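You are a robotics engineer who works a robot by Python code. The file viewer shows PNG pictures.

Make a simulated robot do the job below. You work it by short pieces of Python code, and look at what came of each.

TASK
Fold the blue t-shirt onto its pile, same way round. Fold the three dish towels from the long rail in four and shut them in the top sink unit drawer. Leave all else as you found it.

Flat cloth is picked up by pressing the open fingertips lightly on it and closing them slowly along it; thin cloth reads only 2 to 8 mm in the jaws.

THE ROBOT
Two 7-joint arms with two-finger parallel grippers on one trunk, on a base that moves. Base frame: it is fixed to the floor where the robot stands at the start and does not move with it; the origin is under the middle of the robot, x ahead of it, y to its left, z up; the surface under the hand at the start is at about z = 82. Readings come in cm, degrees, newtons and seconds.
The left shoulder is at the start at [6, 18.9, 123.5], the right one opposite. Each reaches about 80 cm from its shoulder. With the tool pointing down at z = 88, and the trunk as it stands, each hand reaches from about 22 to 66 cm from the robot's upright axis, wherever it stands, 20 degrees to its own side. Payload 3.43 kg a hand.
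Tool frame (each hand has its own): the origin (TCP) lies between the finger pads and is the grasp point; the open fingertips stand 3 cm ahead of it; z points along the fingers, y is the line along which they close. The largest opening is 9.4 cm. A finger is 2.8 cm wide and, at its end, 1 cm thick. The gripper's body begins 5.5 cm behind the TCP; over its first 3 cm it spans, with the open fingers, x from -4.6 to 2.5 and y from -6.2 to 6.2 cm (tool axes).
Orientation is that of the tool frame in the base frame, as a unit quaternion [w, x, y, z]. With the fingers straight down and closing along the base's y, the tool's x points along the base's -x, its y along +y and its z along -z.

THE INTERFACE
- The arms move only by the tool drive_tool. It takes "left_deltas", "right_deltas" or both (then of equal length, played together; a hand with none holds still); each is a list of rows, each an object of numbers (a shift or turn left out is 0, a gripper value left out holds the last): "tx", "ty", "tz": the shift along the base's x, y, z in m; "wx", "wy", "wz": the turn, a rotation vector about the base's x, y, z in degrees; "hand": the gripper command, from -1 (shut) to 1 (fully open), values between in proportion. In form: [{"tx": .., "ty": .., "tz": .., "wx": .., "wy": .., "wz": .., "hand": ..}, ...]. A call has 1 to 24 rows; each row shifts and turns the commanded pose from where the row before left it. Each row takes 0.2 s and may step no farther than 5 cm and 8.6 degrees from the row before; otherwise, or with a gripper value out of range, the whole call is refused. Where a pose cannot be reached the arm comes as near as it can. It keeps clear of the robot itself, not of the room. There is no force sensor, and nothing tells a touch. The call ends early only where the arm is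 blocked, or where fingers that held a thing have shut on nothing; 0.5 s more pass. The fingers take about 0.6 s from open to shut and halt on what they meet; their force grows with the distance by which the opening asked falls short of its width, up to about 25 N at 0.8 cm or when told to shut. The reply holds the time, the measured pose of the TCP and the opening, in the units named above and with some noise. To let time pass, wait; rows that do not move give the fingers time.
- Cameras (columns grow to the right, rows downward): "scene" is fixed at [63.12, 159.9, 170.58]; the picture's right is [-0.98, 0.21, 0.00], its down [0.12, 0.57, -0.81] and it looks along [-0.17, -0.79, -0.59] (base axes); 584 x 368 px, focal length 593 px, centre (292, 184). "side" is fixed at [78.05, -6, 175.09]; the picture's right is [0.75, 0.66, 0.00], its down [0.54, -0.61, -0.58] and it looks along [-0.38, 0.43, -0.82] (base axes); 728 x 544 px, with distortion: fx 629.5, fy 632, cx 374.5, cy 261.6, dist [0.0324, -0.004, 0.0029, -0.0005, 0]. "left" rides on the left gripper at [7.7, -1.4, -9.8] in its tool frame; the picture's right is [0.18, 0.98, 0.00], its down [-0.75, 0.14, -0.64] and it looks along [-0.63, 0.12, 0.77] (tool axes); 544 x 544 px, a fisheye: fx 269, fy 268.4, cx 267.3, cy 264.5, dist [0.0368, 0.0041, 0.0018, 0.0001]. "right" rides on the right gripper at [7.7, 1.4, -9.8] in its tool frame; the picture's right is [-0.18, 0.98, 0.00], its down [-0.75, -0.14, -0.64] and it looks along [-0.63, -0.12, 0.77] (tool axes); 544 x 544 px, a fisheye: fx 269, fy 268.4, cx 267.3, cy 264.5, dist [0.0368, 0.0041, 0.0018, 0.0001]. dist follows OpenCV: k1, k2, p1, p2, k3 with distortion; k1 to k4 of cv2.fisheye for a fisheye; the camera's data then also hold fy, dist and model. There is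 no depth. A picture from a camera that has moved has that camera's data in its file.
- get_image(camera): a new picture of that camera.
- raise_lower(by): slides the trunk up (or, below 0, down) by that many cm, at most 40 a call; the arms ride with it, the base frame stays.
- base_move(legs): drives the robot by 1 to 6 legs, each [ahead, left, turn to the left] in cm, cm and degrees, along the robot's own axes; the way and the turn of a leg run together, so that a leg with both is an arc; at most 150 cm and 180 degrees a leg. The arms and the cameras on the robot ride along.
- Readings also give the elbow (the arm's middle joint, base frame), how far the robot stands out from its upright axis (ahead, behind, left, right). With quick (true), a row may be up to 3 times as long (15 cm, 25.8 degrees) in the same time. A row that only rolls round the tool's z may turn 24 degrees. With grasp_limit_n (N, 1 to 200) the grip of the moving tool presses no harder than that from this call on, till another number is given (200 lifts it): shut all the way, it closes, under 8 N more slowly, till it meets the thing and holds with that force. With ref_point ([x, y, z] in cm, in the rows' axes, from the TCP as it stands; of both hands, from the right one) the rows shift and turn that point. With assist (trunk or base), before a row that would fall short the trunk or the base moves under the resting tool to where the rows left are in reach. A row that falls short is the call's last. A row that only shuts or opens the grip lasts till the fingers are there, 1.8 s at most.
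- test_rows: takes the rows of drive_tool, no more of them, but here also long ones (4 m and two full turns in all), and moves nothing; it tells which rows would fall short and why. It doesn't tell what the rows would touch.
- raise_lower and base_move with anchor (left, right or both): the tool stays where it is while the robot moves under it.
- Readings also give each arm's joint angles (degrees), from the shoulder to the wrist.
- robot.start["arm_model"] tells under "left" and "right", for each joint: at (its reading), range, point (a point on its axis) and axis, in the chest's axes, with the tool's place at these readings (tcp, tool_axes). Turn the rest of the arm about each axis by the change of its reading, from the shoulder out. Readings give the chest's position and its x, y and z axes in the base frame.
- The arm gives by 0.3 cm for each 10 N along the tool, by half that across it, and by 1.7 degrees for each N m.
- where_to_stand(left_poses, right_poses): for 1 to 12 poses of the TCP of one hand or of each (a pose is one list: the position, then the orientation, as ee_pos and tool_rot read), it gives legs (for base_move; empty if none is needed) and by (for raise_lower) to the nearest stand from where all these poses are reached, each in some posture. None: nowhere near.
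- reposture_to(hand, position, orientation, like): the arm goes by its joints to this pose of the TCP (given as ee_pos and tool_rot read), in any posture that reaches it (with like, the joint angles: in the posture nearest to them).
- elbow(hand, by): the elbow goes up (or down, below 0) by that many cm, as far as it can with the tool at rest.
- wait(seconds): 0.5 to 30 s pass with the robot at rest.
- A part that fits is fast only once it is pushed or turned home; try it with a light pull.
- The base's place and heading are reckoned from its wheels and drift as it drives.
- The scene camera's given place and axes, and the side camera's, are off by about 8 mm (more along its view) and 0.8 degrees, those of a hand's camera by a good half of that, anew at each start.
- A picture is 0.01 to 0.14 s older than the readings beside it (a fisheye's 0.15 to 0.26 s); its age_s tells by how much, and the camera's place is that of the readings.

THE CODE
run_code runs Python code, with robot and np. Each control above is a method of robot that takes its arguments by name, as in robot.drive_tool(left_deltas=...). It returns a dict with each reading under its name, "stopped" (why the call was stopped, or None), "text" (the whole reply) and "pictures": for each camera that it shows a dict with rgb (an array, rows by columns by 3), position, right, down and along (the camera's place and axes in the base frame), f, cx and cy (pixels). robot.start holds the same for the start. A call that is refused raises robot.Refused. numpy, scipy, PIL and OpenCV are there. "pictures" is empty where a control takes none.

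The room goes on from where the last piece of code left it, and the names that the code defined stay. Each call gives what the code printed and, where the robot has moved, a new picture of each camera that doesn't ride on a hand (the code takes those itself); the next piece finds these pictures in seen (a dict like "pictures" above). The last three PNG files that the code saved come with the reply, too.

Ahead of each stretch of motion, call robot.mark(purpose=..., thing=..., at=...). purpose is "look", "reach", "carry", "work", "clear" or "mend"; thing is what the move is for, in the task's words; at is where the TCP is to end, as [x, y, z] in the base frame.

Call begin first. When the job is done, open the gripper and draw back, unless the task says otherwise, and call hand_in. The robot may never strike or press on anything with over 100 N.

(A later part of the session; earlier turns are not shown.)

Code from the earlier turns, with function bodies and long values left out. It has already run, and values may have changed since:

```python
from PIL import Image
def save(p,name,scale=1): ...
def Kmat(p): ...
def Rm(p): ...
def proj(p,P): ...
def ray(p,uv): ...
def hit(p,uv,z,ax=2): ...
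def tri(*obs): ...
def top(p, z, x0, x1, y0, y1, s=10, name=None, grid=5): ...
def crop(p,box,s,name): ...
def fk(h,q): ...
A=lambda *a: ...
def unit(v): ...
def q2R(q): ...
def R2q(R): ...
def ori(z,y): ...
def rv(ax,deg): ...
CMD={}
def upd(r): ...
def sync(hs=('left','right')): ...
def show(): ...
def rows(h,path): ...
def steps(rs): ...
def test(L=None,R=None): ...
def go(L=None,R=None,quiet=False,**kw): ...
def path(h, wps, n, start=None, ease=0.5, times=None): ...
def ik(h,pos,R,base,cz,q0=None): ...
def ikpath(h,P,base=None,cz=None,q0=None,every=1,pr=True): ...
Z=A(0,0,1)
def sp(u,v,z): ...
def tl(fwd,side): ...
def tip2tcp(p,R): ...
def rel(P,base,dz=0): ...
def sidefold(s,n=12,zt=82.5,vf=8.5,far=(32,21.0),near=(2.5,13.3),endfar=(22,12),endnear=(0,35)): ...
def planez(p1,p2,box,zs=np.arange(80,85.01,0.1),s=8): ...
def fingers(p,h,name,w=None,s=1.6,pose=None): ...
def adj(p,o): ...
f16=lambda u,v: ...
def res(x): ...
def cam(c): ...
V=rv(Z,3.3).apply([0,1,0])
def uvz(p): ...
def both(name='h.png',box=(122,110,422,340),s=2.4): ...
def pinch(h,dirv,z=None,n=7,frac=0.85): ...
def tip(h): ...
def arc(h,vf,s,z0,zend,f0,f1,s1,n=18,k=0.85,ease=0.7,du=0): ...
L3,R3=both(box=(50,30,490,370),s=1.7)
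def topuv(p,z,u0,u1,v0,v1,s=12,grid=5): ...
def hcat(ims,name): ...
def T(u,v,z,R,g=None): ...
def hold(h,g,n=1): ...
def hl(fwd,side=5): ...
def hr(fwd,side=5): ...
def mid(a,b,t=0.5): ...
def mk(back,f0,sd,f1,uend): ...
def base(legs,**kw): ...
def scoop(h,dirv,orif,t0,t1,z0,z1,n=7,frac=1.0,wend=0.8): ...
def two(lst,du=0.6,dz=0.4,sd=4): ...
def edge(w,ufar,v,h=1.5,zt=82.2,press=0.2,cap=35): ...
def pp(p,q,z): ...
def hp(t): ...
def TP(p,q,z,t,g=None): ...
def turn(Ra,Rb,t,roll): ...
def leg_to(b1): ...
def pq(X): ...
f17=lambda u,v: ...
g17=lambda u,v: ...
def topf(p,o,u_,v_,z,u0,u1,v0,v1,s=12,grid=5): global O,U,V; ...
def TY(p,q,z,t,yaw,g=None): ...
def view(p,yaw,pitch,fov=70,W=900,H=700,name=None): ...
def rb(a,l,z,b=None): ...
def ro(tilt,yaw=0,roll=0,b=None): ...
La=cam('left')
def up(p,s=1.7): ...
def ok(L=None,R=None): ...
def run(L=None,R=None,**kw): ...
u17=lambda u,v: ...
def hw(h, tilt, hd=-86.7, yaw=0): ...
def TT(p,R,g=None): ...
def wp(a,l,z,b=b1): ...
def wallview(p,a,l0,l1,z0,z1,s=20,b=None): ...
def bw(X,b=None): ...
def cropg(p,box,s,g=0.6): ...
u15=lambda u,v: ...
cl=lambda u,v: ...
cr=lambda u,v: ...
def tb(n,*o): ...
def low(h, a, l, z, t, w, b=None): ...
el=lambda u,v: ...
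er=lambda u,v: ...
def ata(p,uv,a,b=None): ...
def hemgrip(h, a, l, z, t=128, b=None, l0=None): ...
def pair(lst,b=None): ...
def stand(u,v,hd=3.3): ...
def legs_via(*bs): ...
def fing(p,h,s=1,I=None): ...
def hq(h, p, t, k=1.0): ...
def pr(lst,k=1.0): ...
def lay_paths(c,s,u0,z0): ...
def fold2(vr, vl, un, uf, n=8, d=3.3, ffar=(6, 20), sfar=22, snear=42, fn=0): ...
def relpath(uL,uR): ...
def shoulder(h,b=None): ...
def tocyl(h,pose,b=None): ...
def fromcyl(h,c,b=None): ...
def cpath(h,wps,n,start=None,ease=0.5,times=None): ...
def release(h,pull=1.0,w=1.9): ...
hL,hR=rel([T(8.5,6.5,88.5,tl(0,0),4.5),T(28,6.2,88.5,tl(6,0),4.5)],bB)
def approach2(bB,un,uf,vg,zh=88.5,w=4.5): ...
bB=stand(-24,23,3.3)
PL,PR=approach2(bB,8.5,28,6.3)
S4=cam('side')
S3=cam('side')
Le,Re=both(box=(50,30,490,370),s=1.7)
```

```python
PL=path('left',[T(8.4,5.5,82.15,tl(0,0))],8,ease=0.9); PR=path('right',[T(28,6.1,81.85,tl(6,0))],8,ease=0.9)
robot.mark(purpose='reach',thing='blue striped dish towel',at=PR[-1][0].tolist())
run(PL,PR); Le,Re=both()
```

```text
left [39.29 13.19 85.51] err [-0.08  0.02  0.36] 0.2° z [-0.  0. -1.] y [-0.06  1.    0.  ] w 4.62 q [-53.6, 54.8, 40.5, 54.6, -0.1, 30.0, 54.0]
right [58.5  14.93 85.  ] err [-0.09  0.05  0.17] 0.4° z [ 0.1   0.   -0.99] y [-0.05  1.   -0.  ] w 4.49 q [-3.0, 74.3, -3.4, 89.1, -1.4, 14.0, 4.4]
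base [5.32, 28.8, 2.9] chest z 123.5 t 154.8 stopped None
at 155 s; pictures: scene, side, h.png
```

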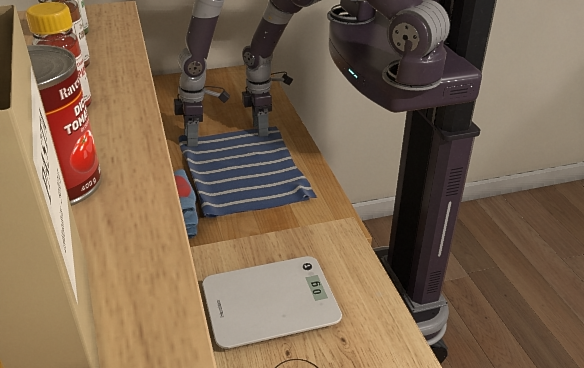

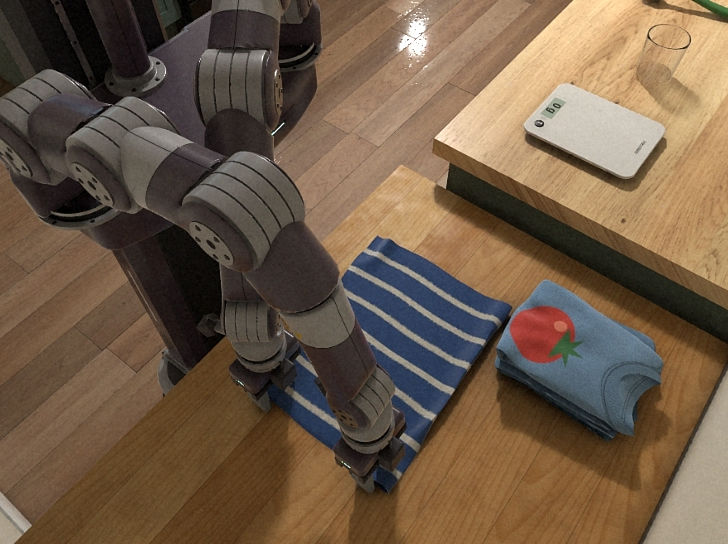

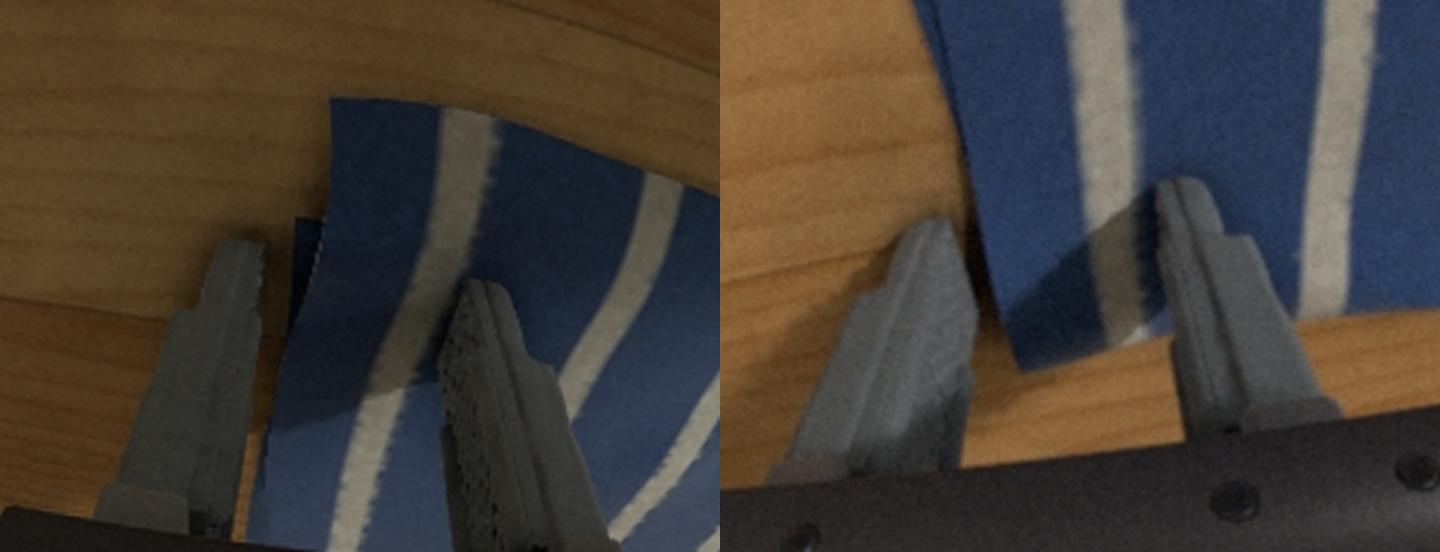

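```python
PL=pinch('left',V,85.2,frac=1.0); PR=pinch('right',V,84.75,frac=1.0)
robot.mark(purpose='work',thing='blue striped dish towel',at=PR[-1][0].tolist())
run(PL,PR); Le,Re=both(); S3=cam('side'); C3=cam('scene')
print(uvz(tip('left')),uvz(tip('right')))
hcat([topuv(p,82.2,-2,38,-3,47,10) for p in (S3,Le,C3)],'a.png')
```

```text
left [39.25 14.95 85.5 ] err [-0.01 -0.17  0.3 ] 0.4° z [ 0.01 -0.   -1.  ] y [-0.06  1.   -0.  ] w 0.27 q [-52.2, 51.9, 43.0, 57.8, -0.4, 27.0, 52.8]
right [58.47 16.74 84.99] err [-0.01 -0.09  0.24] 0.1° z [ 0.11  0.01 -0.99] y [-0.06  1.    0.  ] w 0.68 q [-5.3, 74.3, -3.3, 88.6, -2.3, 14.2, 7.4]
base [5.33, 28.79, 2.9] chest z 123.49 t 156.8 stopped None
[ 8.4   7.45 82.2 ] [28.    8.05 81.77]
at 157 s; pictures: scene, side, h.png, a.png
```

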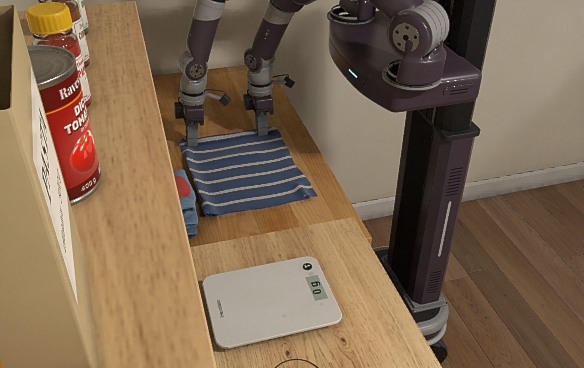

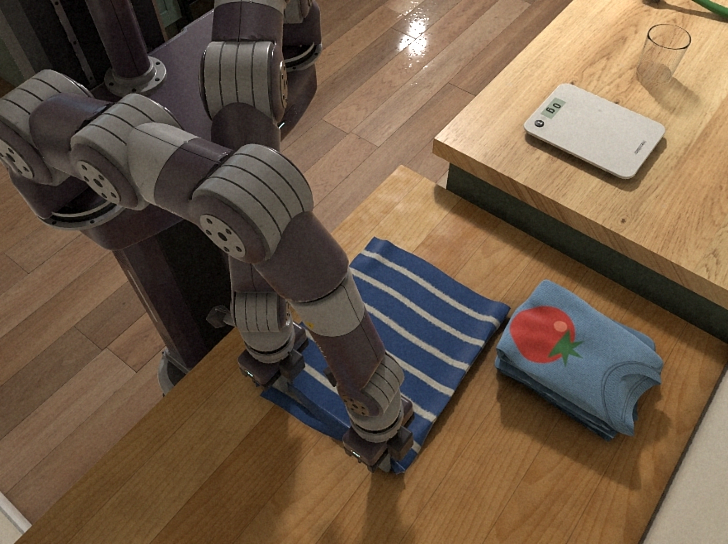

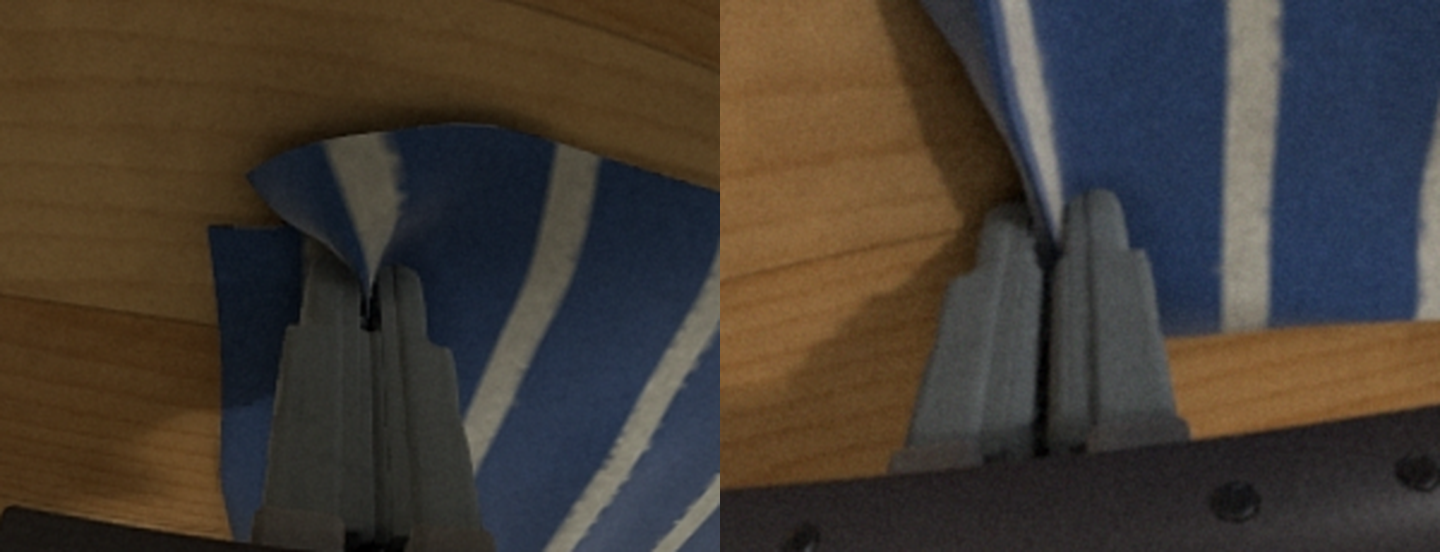

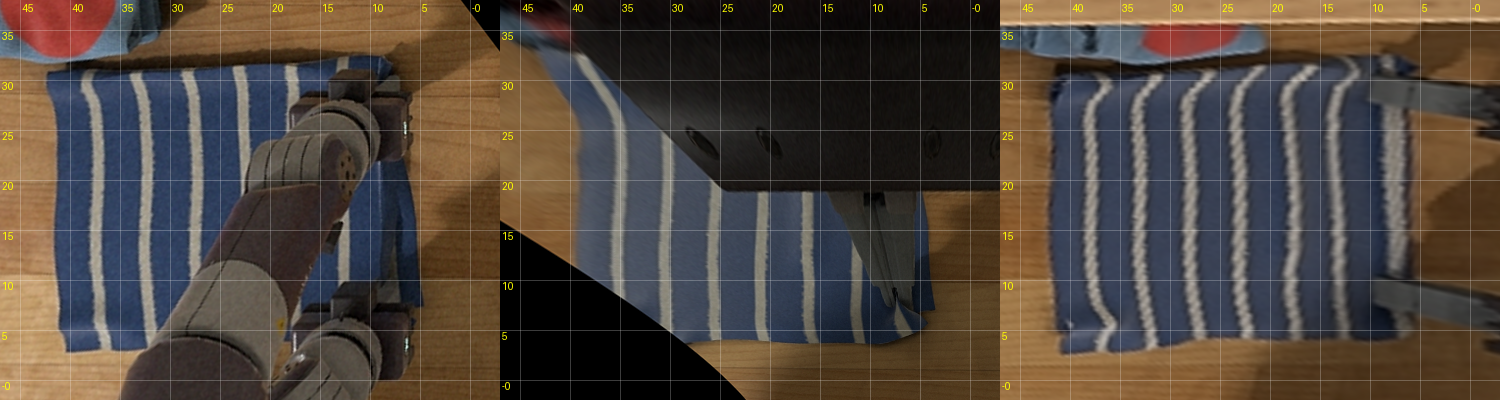

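```python
PL=[T(8.4,7.3,82.9,tl(0,1),1.5),T(8.5,6.5,83.2,tl(0,2.5),3.2),T(8.6,5.6,83.2,tl(0,4),4.7),T(8.6,5.4,83.0,tl(0,5.5),4.7),T(8.6,5.4,82.5,tl(0,5.5),4.7),T(8.6,5.4,82.15,tl(0,5.5),4.7)]
robot.mark(purpose='mend',thing='blue striped dish towel',at=PL[-1][0].tolist())
run(PL); Le,Re=both()
```

```text
left [39.58 12.84 85.61] err [-0.01  0.04  0.47] 0.4° z [-0.    0.09 -1.  ] y [-0.06  0.99  0.09] w 4.59 q [-55.0, 55.8, 46.6, 40.7, -4.7, 41.0, 59.0]
right [58.41 16.82 85.  ] err [-0.07 -0.01  0.25] 0.1° z [ 0.11  0.01 -0.99] y [-0.06  1.    0.  ] w 0.68 q [-5.3, 76.0, -6.6, 90.4, -2.2, 14.0, 7.3]
base [5.32, 28.8, 2.9] chest z 123.45 t 158.6 stopped None
at 159 s; pictures: scene, side, h.png
```

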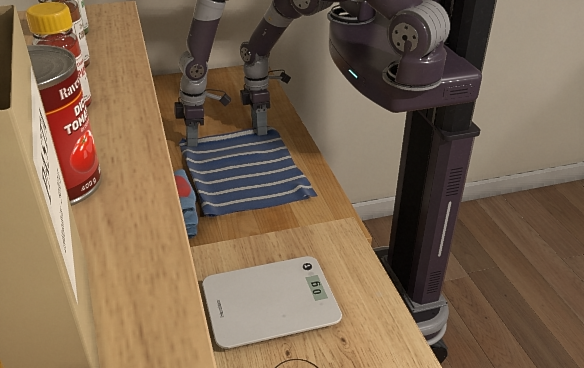

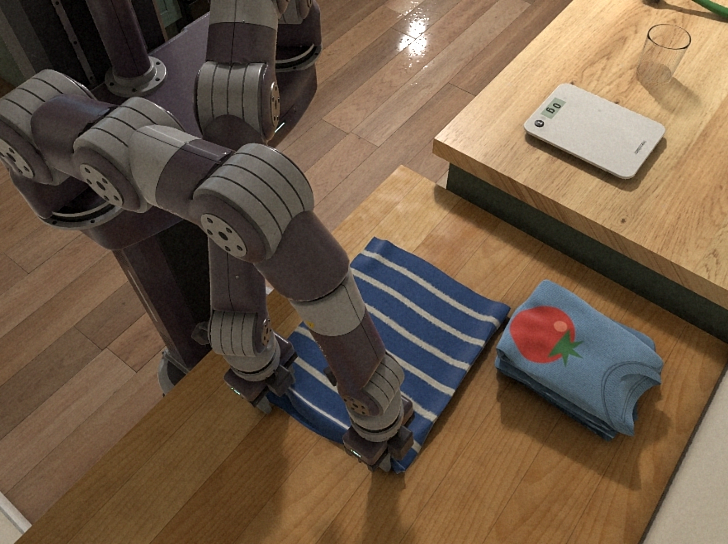

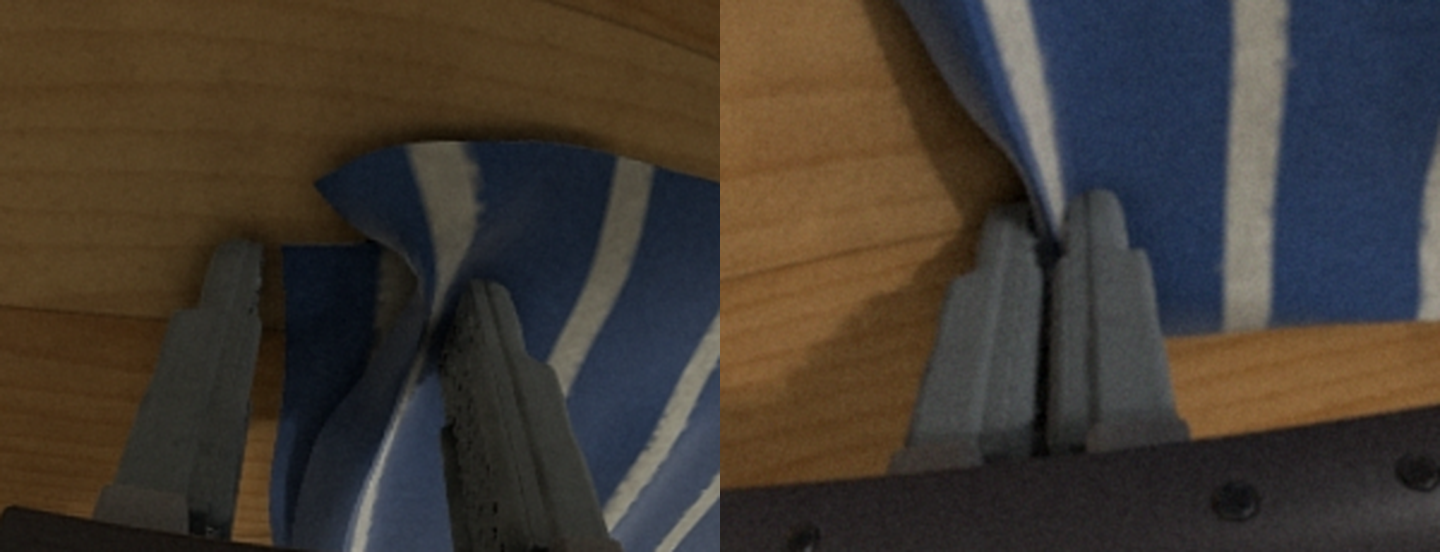

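```python
def sweep(u,vin,w0,zt,fwd=0,lean=4.5,press=0.35,n=8,s=1):
    out=[]
    for w in list(np.linspace(w0,1.3,n+1)[1:])+[0,0,0]:
        we=max(w,0.6); out.append(T(u,vin-s*we/2,zt+(we/2+1)*np.sin(np.radians(lean))-press,tl(fwd,s*lean),w))
    return out
PL=sweep(8.6,7.75,4.7,82.3,lean=5)
robot.mark(purpose='mend',thing='blue striped dish towel',at=PL[-1][0].tolist())
run(PL); Le,Re=both()
```

```text
left [39.54 14.72 85.47] err [ 0.07 -0.15  0.42] 0.7° z [ 0.    0.08 -1.  ] y [-0.06  1.    0.08] w 0.27 q [-53.5, 51.8, 50.3, 44.2, -5.2, 37.2, 58.0]
right [58.45 16.81 84.99] err [-0.03 -0.02  0.24] 0.1° z [ 0.1   0.01 -0.99] y [-0.06  1.    0.  ] w 0.68 q [-5.4, 76.0, -6.6, 90.3, -2.1, 14.3, 7.2]
base [5.33, 28.8, 2.9] chest z 123.44 t 160.8 stopped None
at 161 s; pictures: scene, side, h.png
```

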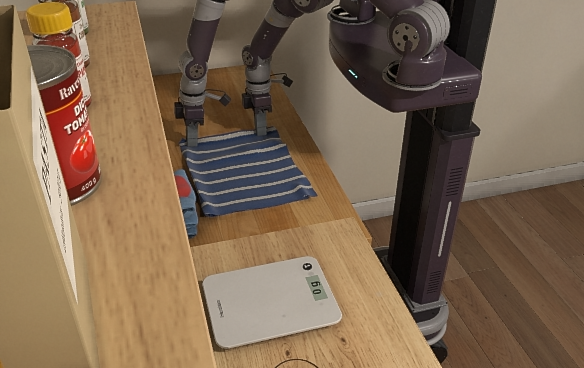

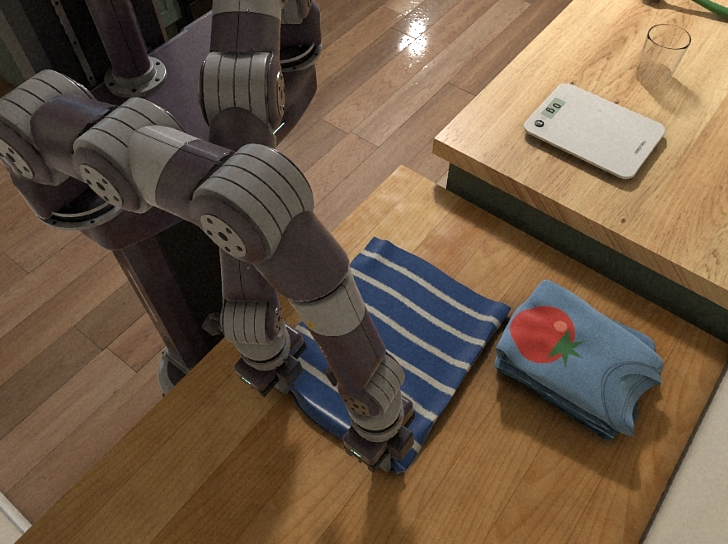

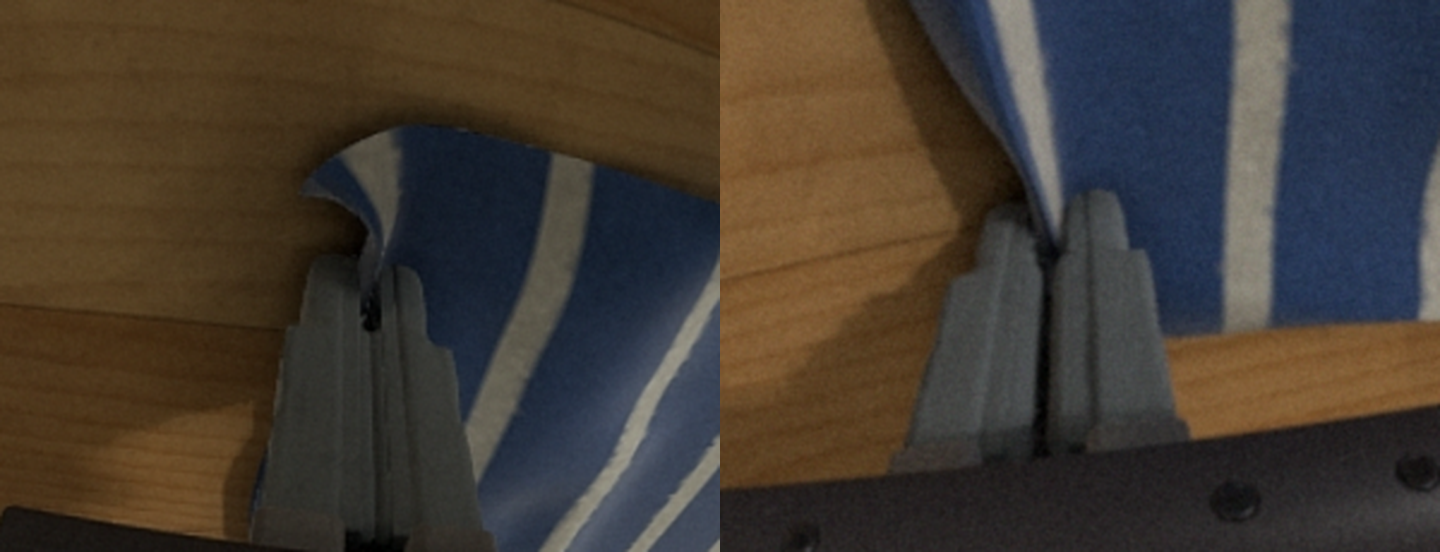

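```python
PL=path('left',[T(8.6,8.0,85.3,tl(0,1))],5,ease=0.7); PR=path('right',[T(28,8.5,84.8,tl(7,-1))],5,ease=0.7)
robot.mark(purpose='work',thing='blue striped dish towel',at=PL[-1][0].tolist())
run(PL,PR); Le,Re=both(); S3=cam('side'); C3=cam('scene')
hcat([cropg(S3,(230,310,430,490),4.5,0.6),cropg(C3,(220,100,320,190),8,0.7)],'a.png')
```

```text
left [39.49 15.67 88.35] err [0.06 0.04 0.05] 0.1° z [-0.    0.02 -1.  ] y [-0.06  1.    0.02] w 0.27 q [-51.7, 42.1, 54.7, 50.7, -1.2, 33.2, 53.0]
right [58.39 17.34 87.82] err [-0.01  0.01  0.04] 0.3° z [ 0.12 -0.01 -0.99] y [-0.06  1.   -0.02] w 0.44 q [-6.6, 70.9, -6.3, 94.4, -7.1, 14.4, 13.2]
base [5.32, 28.8, 2.9] chest z 123.43 t 162.1 stopped None
at 162 s; pictures: scene, side, h.png, a.png
```

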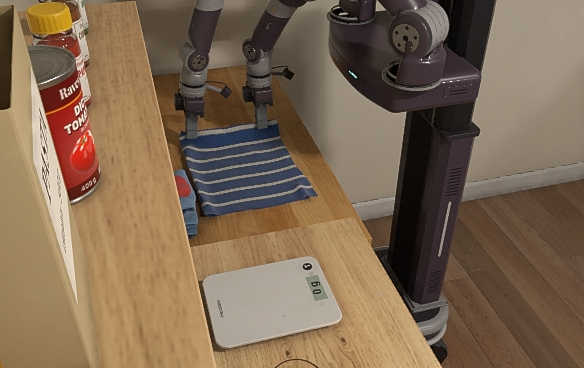

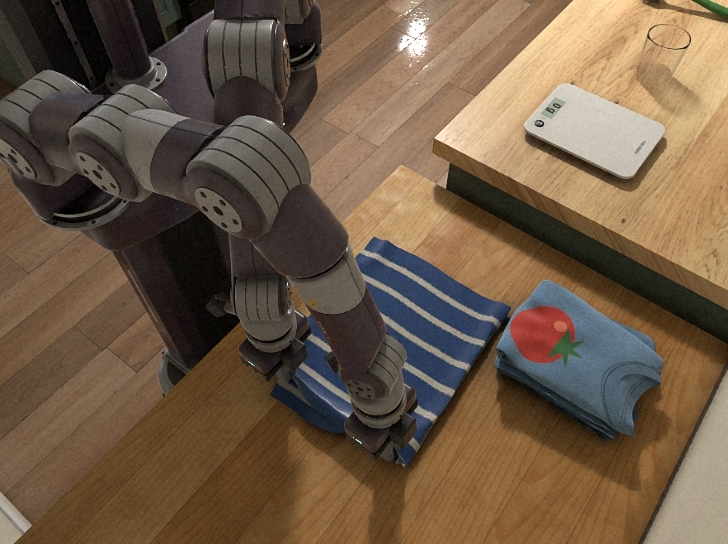

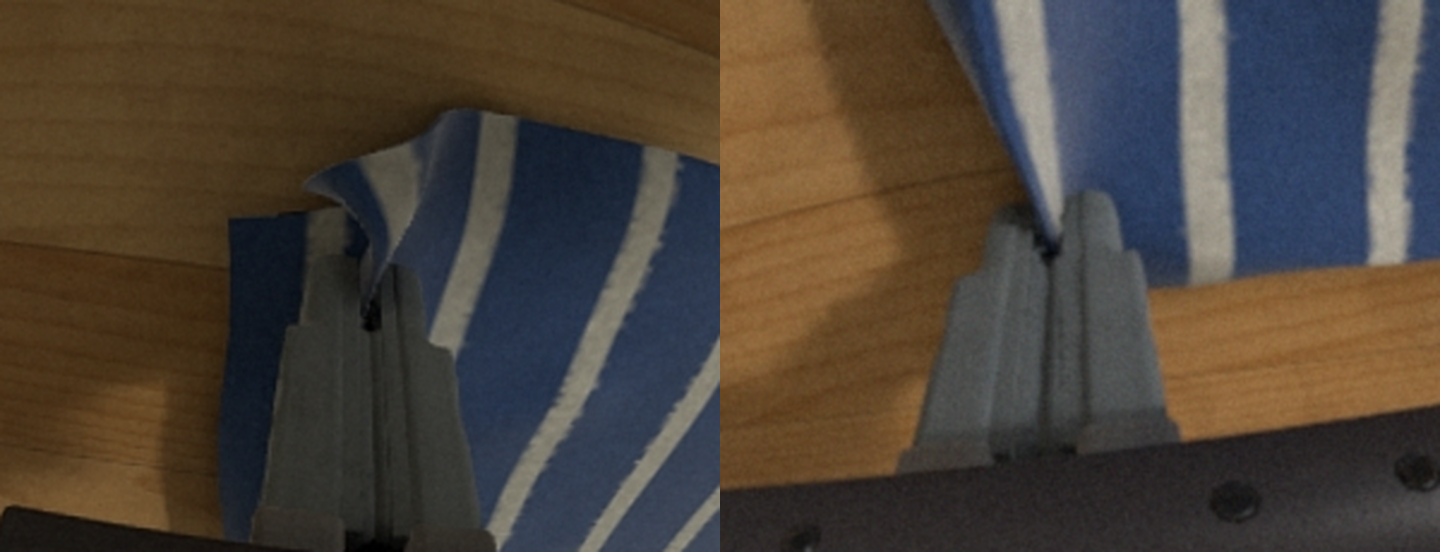

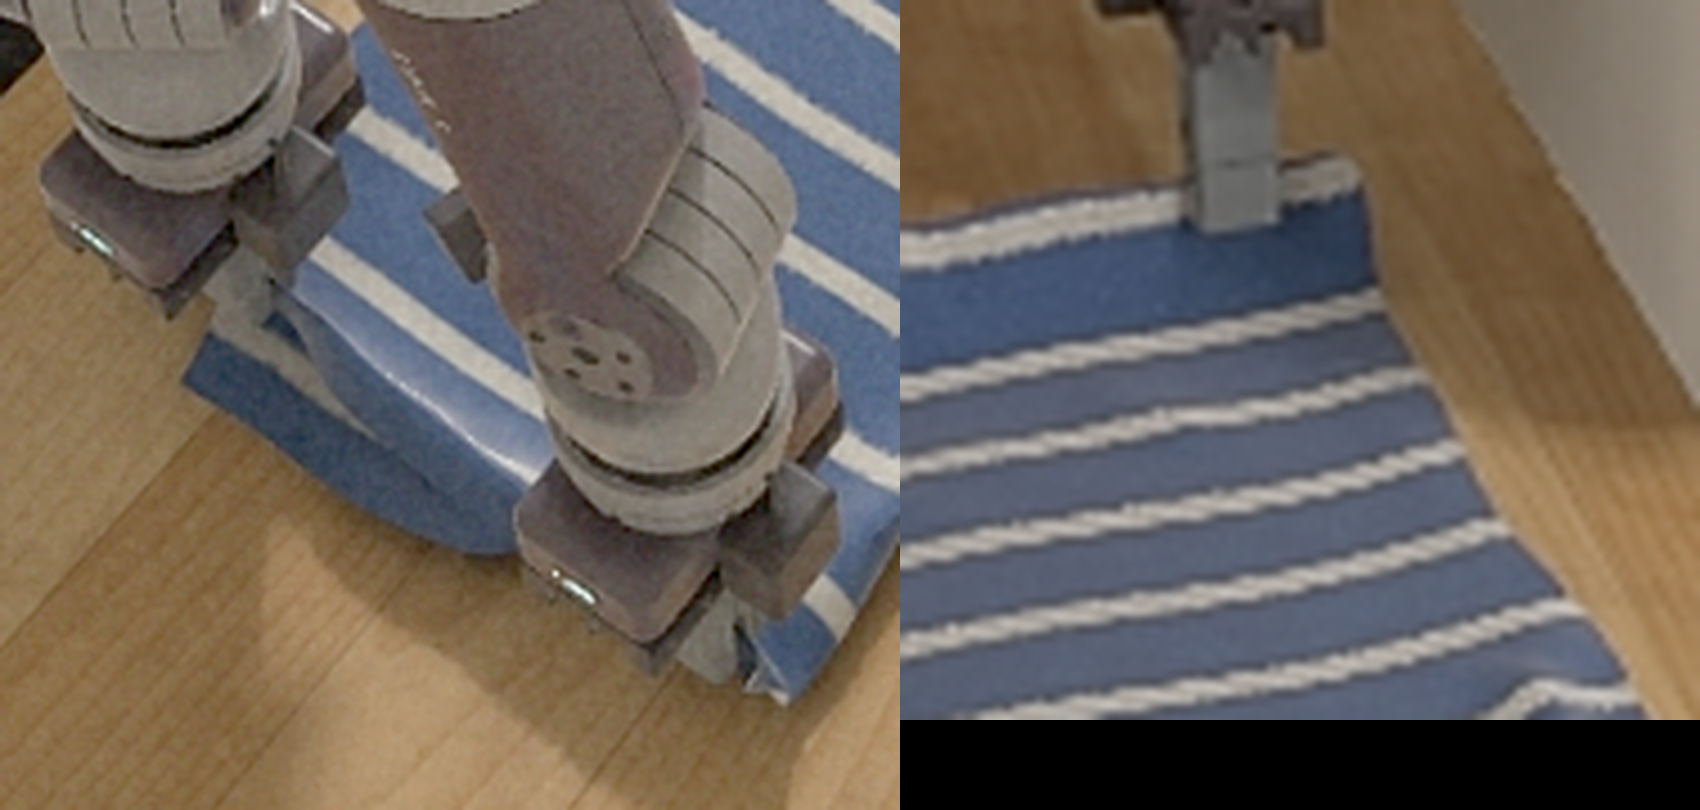

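```python
b24=lambda u,v:(122+(u+.5)/2.4-.5,110+(v+.5)/2.4-.5)
print(uvz(hit(Le,[b24(229,218),b24(219,440)],82.4)))
def sweep(u,vin,w0,zt,fwd=0,h=0.2,press=0.45,n=9,s=1):
    out=[]
    for w in [w0]+list(np.linspace(w0,1.3,n+1)[1:])+[0,0,0]:
        we=max(w,0.6); ln=min(np.degrees(np.arcsin(h/(we+1))),4.2)
        out.append(T(u,vin-s*we/2,zt+(we/2+1)*np.sin(np.radians(ln))-press,tl(fwd,s*ln),w))
    return out
SW=sweep(9.2,8.2,5.0,82.3)
PL=[T(8.6,7.9,84.3,tl(0,1)),T(8.6,7.7,83.3,tl(0,1)),T(8.7,7.3,83.1,tl(0,1.5),1.8),T(8.9,6.4,83.2,tl(0,2),3.6),T(9.2,5.7,83.1,tl(0,2),5.0),T(9.2,5.7,82.7,tl(0,2),5.0),T(9.2,5.7,82.3,tl(0,2),5.0),SW[0],SW[0]]+SW
PR=path('right',[T(28,8.1,82.8,tl(6,0))],3,ease=0.3); PR+=[PR[-1]]*(len(PL)-3)
robot.mark(purpose='mend',thing='blue striped dish towel',at=PL[-1][0].tolist())
run(PL,PR); Le,Re=both()
```

```text
[[ 8.4   4.48 82.4 ]
 [16.89  4.7  82.4 ]]
left [40.17 15.2  85.48] err [ 0.13 -0.2   0.54] 0.8° z [ 0.    0.06 -1.  ] y [-0.06  1.    0.06] w 0.88 q [-52.2, 51.4, 50.2, 45.2, -4.3, 35.9, 56.2]
right [58.4  16.9  85.84] err [-0.07  0.02  0.06] 0.3° z [ 0.1   0.   -0.99] y [-0.05  1.   -0.  ] w 0.44 q [-5.6, 74.3, -6.1, 91.1, -2.6, 14.8, 8.0]
base [5.32, 28.79, 2.9] chest z 123.43 t 166.6 stopped None
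at 167 s; pictures: scene, side, h.png
```

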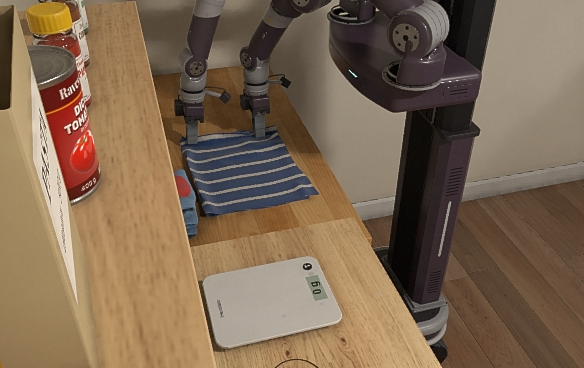

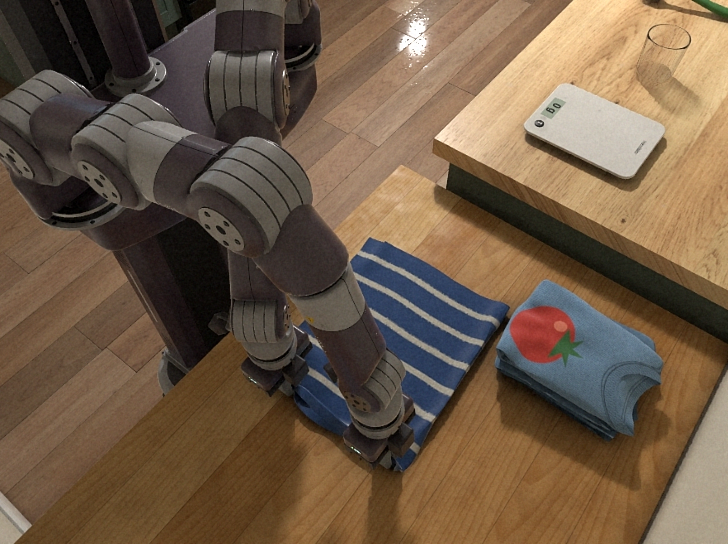

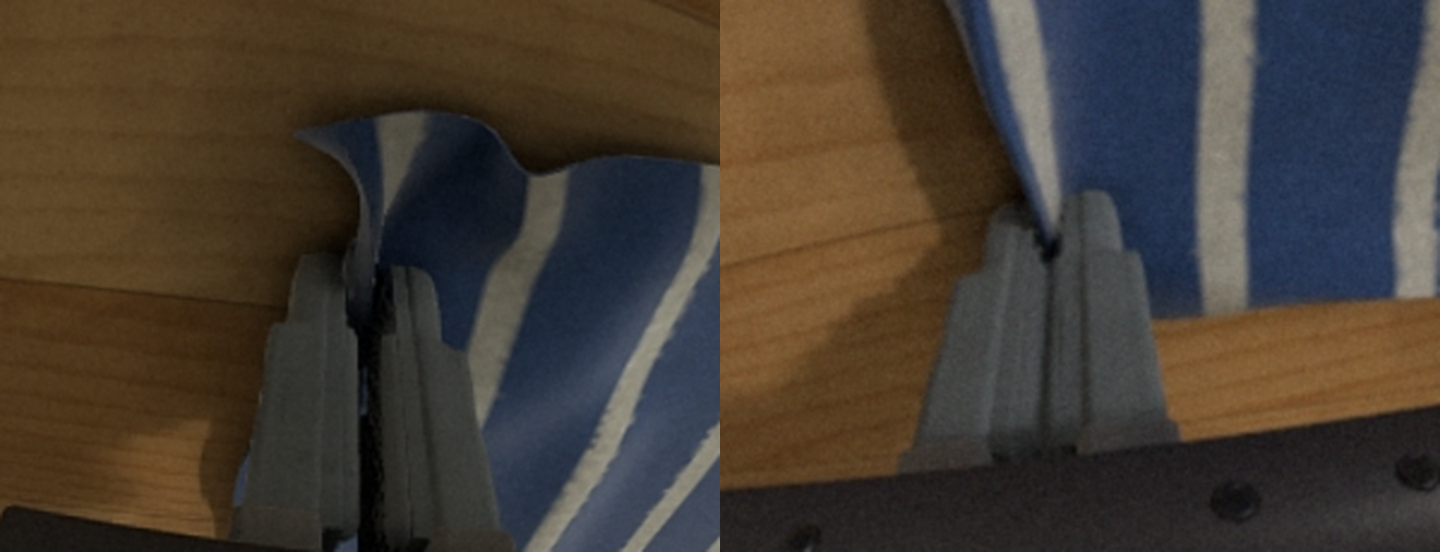

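```python
S3=cam('side'); C3=cam('scene')
print('left edge',uvz(hit(S3,[(369,238),(507,305),(440,277)],82.3)),uvz(hit(C3,[(319,194),(204,215)],82.3)))
def arc2(vN0,vF0,vN1,vF1,un,uf,ts,zN=82.5,zF=82.4,ffar=(6,24),sfar=18,snear=42,k=0.75,dun=0,duf=0,dz=1.7):
    N=[];F=[]
    for t in ts:
        a=np.pi*t
        for u,du,v0,v1,out,f,s,z0 in((uf,duf,vF0,vF1,F,ffar[0]+(ffar[1]-ffar[0])*t,sfar,zF-0.3),(un,dun,vN0,vN1,N,0,snear,zN)):
            c=(v0+v1)/2; r=(v1-v0)/2
            out.append(T(u+du*t,c-r*np.cos(a),z0+k*abs(r)*np.sin(a)+dz*t,tl(f,-s*t)))
    return N,F
def eas(t0,t1,n,e=0.7):
    s=np.arange(1,n+1)/n; return t0+(t1-t0)*(s-e*np.sin(2*np.pi*s)/(2*np.pi))
N,F=arc2(7.9,8.1,36,36.5,9.2,28,eas(0,1,20)); test(N,F)
N,F=arc2(7.9,8.1,36,36.5,9.2,28,eas(0,0.5,11))
robot.mark(purpose='work',thing='blue striped dish towel',at=F[-1][0].tolist())
run(N,F); Le,Re=both(box=(50,30,490,370),s=1.7); S3=cam('side'); C3=cam('scene')
hcat([cropg(S3,(280,240,520,470),3.5,0.6),cropg(C3,(170,80,330,220),5.5,0.7)],'a.png')
```

```text
left edge [[ 2.43 39.46 82.3 ]
 [30.15 42.32 82.3 ]
 [17.77 40.18 82.3 ]] [[ 2.04 40.66 82.3 ]
 [30.69 41.3  82.3 ]]
[array([3.9, 4.9]), array([3.8, 2.1])] [20, 20]
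every row is in reach
left [39.14 30.84 96.68] err [-0.02  0.12 -0.01] 0.3° z [ 0.02 -0.36 -0.93] y [-0.06  0.93 -0.36] w 0.37 q [-22.5, -5.8, 86.0, 73.7, 49.0, 25.8, -21.5]
right [57.09 31.61 96.58] err [-0.08  0.13  0.12] 0.3° z [ 0.27 -0.13 -0.95] y [-0.06  0.99 -0.16] w 0.44 q [-28.6, 60.3, -5.2, 94.1, -35.9, 25.7, 58.9]
base [5.32, 28.79, 2.9] chest z 123.57 t 169.6 stopped None
at 170 s; pictures: scene, side, h.png, a.png
```

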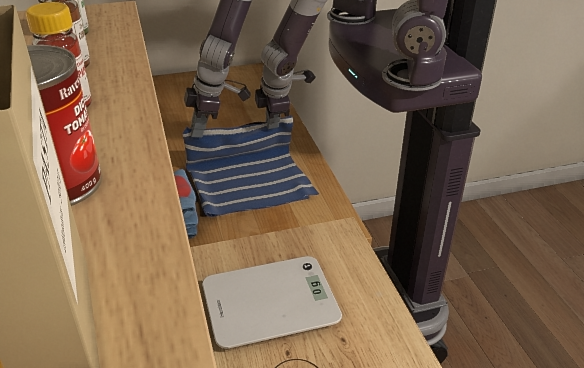

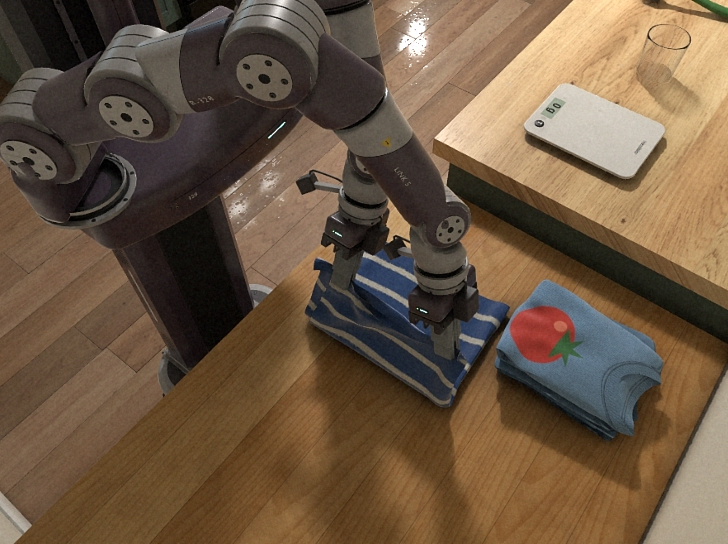

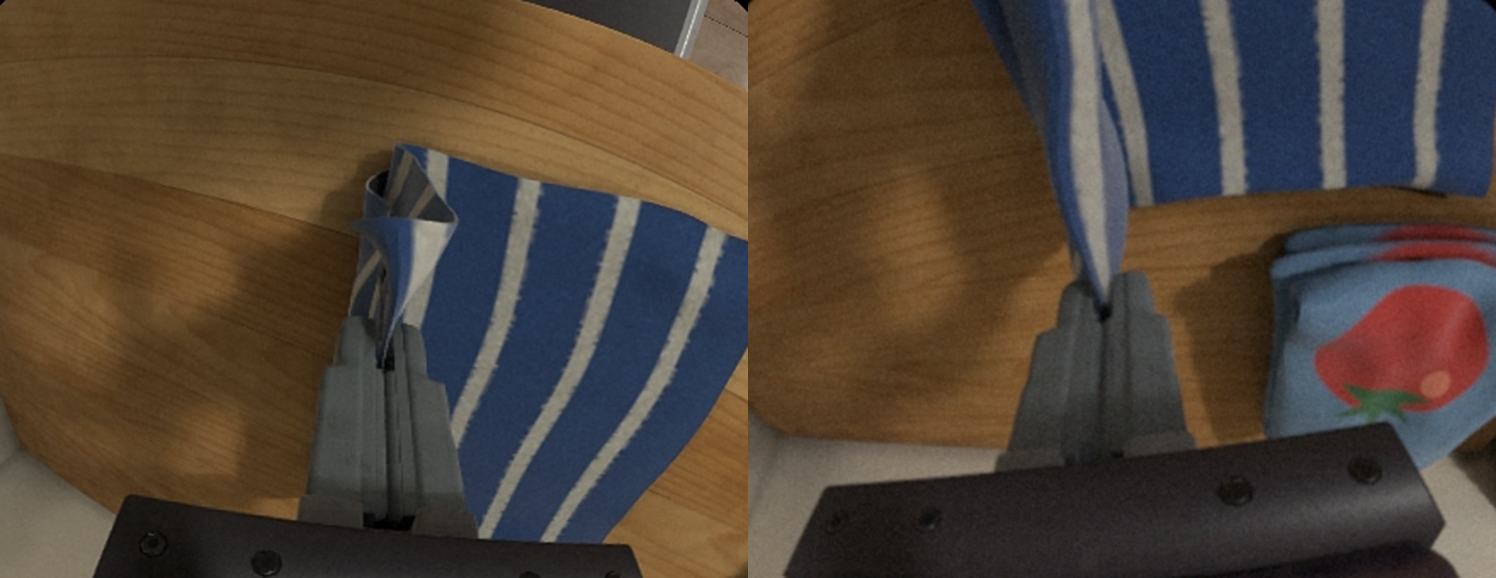

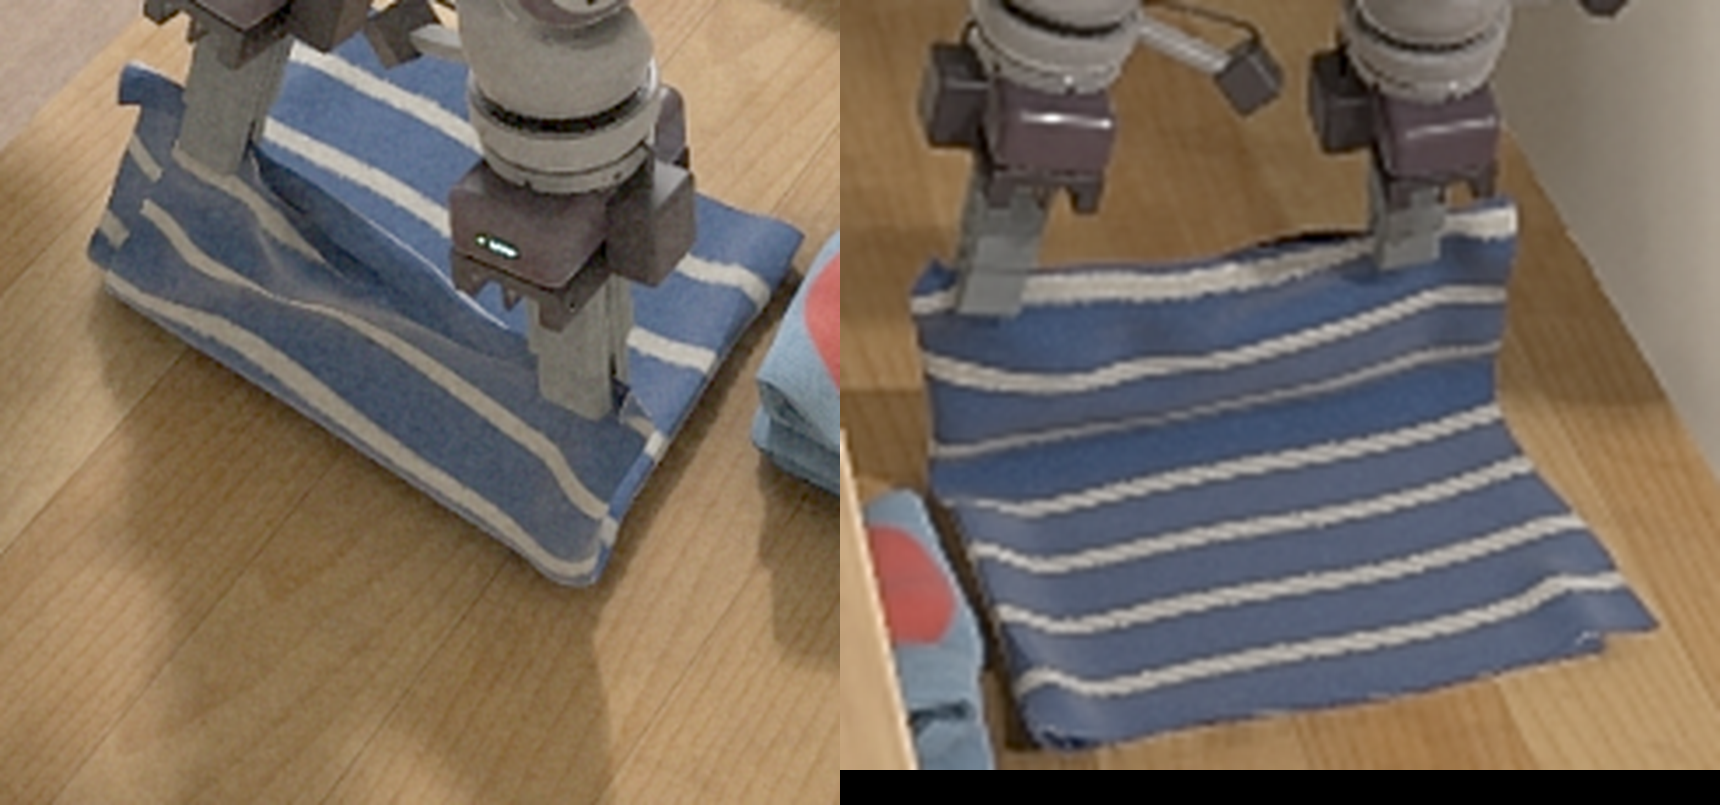

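```python
show()
N,F=arc2(7.9,8.1,35.7,36.6,9.2,28,eas(0.5,1,11),dun=-0.3)
robot.mark(purpose='work',thing='blue striped dish towel',at=F[-1][0].tolist())
run(N,F); Le,Re=both(box=(50,30,490,370),s=1.7); S3=cam('side'); C3=cam('scene')
hcat([topuv(p,82.6,-2,38,15,50,14) for p in (S3,C3)],'a.png')
```

```text
left [39.14 30.84 96.68] err [-0.02  0.12 -0.01] 0.3° z [ 0.02 -0.36 -0.93] y [-0.06  0.93 -0.36] w 0.37 q [-22.5, -5.8, 86.0, 73.7, 49.0, 25.8, -21.5]
right [57.09 31.61 96.58] err [-0.08  0.13  0.12] 0.3° z [ 0.27 -0.13 -0.95] y [-0.06  0.99 -0.16] w 0.44 q [-28.6, 60.3, -5.2, 94.1, -35.9, 25.7, 58.9]
base [5.32, 28.79, 2.9] chest z 123.57 t 169.6 stopped None
left [38.02 45.7  86.42] err [ 0.01  0.34 -0.01] 0.3° z [ 0.04 -0.67 -0.74] y [-0.04  0.74 -0.67] w 0.37 q [20.0, 30.4, 80.6, 61.2, 63.4, 45.0, -80.2]
right [55.78 46.33 86.51] err [-0.1  0.2  0.1] 0.2° z [ 0.42 -0.26 -0.87] y [-0.05  0.95 -0.31] w 0.44 q [-47.1, 92.7, -9.7, 52.0, -41.1, 48.2, 72.1]
base [5.32, 28.79, 2.9] chest z 123.33 t 172.6 stopped None
at 173 s; pictures: scene, side, h.png, a.png
```

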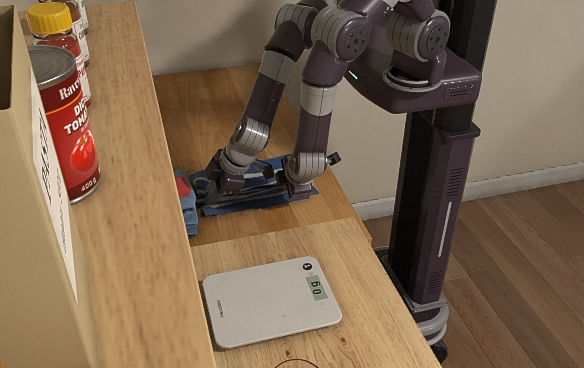

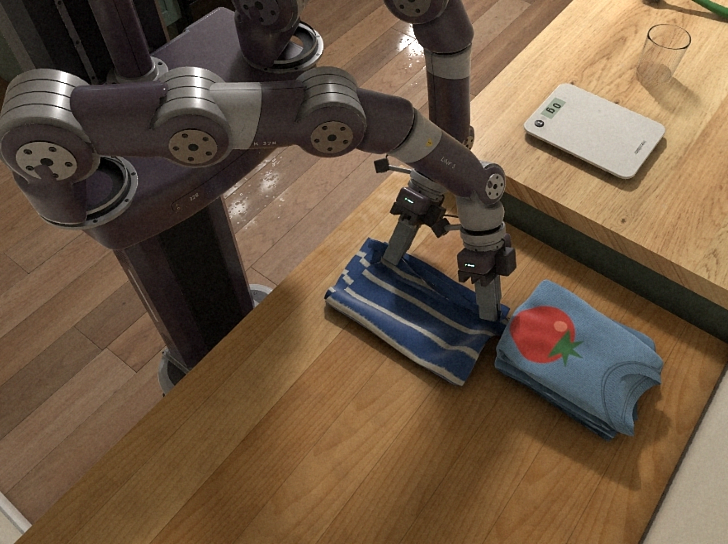

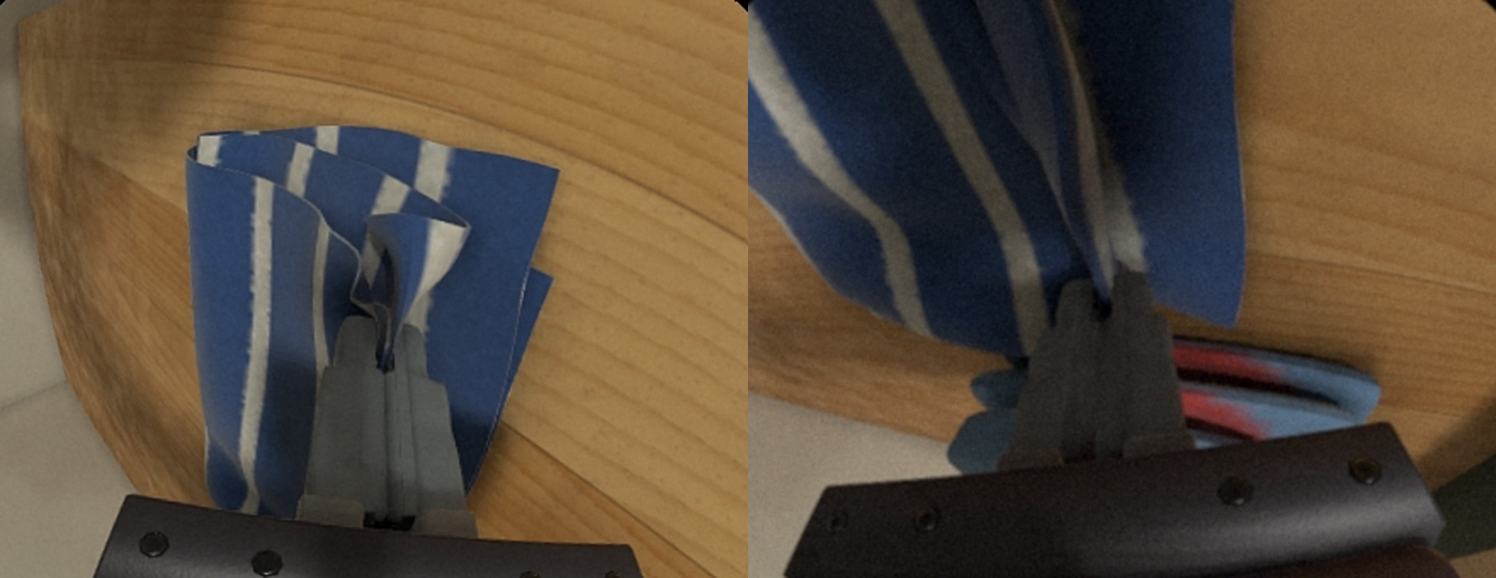

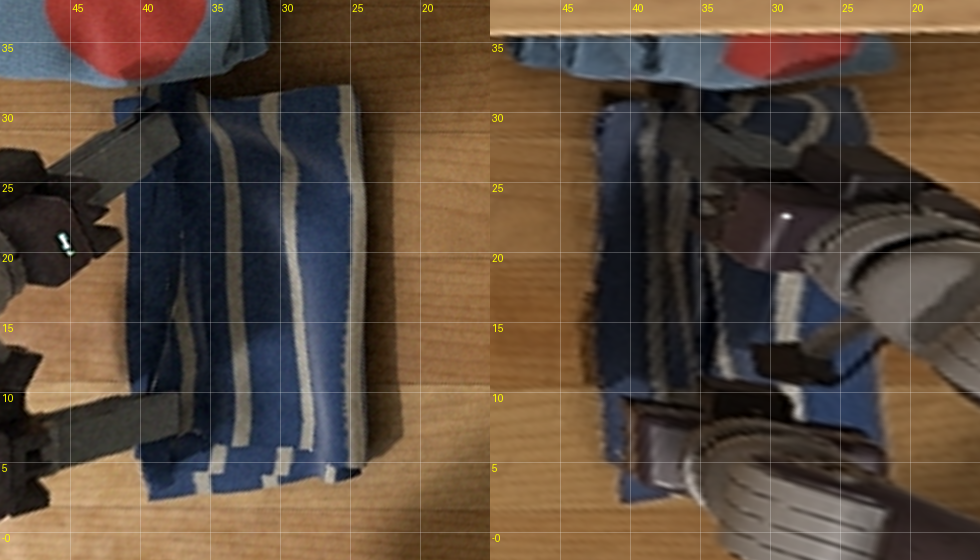

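```python
def letgo2(uN,vN,uF,vF):
    PL=[T(uN,vN+0.7,84.2,tl(0,-42)),T(uN,vN+0.9,84.5,tl(0,-42),1.4),T(uN,vN+1.4,84.7,tl(0,-42),2.0),T(uN,vN+2.8,84.7,tl(0,-42),2.0),T(uN,vN+4.4,85.2,tl(0,-40),2.0),T(uN,vN+5.6,87,tl(0,-36),2.3),T(uN,vN+6,90,tl(0,-30),2.6)]
    PR=[T(uF,vF+0.6,83.8,tl(24,-18)),T(uF,vF+0.8,84.0,tl(24,-18),1.4),T(uF,vF+1.3,84.1,tl(24,-18),2.0),T(uF-0.3,vF+2.6,84.1,tl(25,-17),2.0),T(uF-0.8,vF+4.0,84.6,tl(26,-15),2.0),T(uF-1.8,vF+4.6,86.6,tl(26,-12),2.3),T(uF-3,vF+4,90,tl(25,-8),2.6)]
    return PL,PR
PL,PR=letgo2(8.9,35.7,28,36.6)
def travel(h,a=52,z=104,t=58,g=6): return TT(rb(a,18.85 if h=='left' else -18.85,z),ro(t),g)
mL=TT(rb(43,18.85,97),ro(3),4); mR=TT(rb(50,-3,98),ro(25,19,-17),4)
PL+=cpath('left',[mL,travel('left')],17,start=PL[-1],ease=0.1); PR+=cpath('right',[mR,travel('right')],17,start=PR[-1],ease=0.1)
test(PL,PR)
v1=view(R3,80,-5,40); v2=view(La,75,0,50); hcat([Image.fromarray(v1['rgb']),Image.fromarray(v2['rgb'])],'a.png')
```

```text
[array([3.2, 6.7]), array([3.7, 5.1])] [24, 24]
right hand would fall short: row 21, 22, 23, 24 (row 21: joint 2, 3, 5, 7 at its end (1 is at the shoulder); short by 2.0 cm and 5.0 degrees; another posture of the arm reaches the last pose; with assist the robot looks for a place from which the rows are in reach)
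at 173 s; pictures: scene, side, a.png
```

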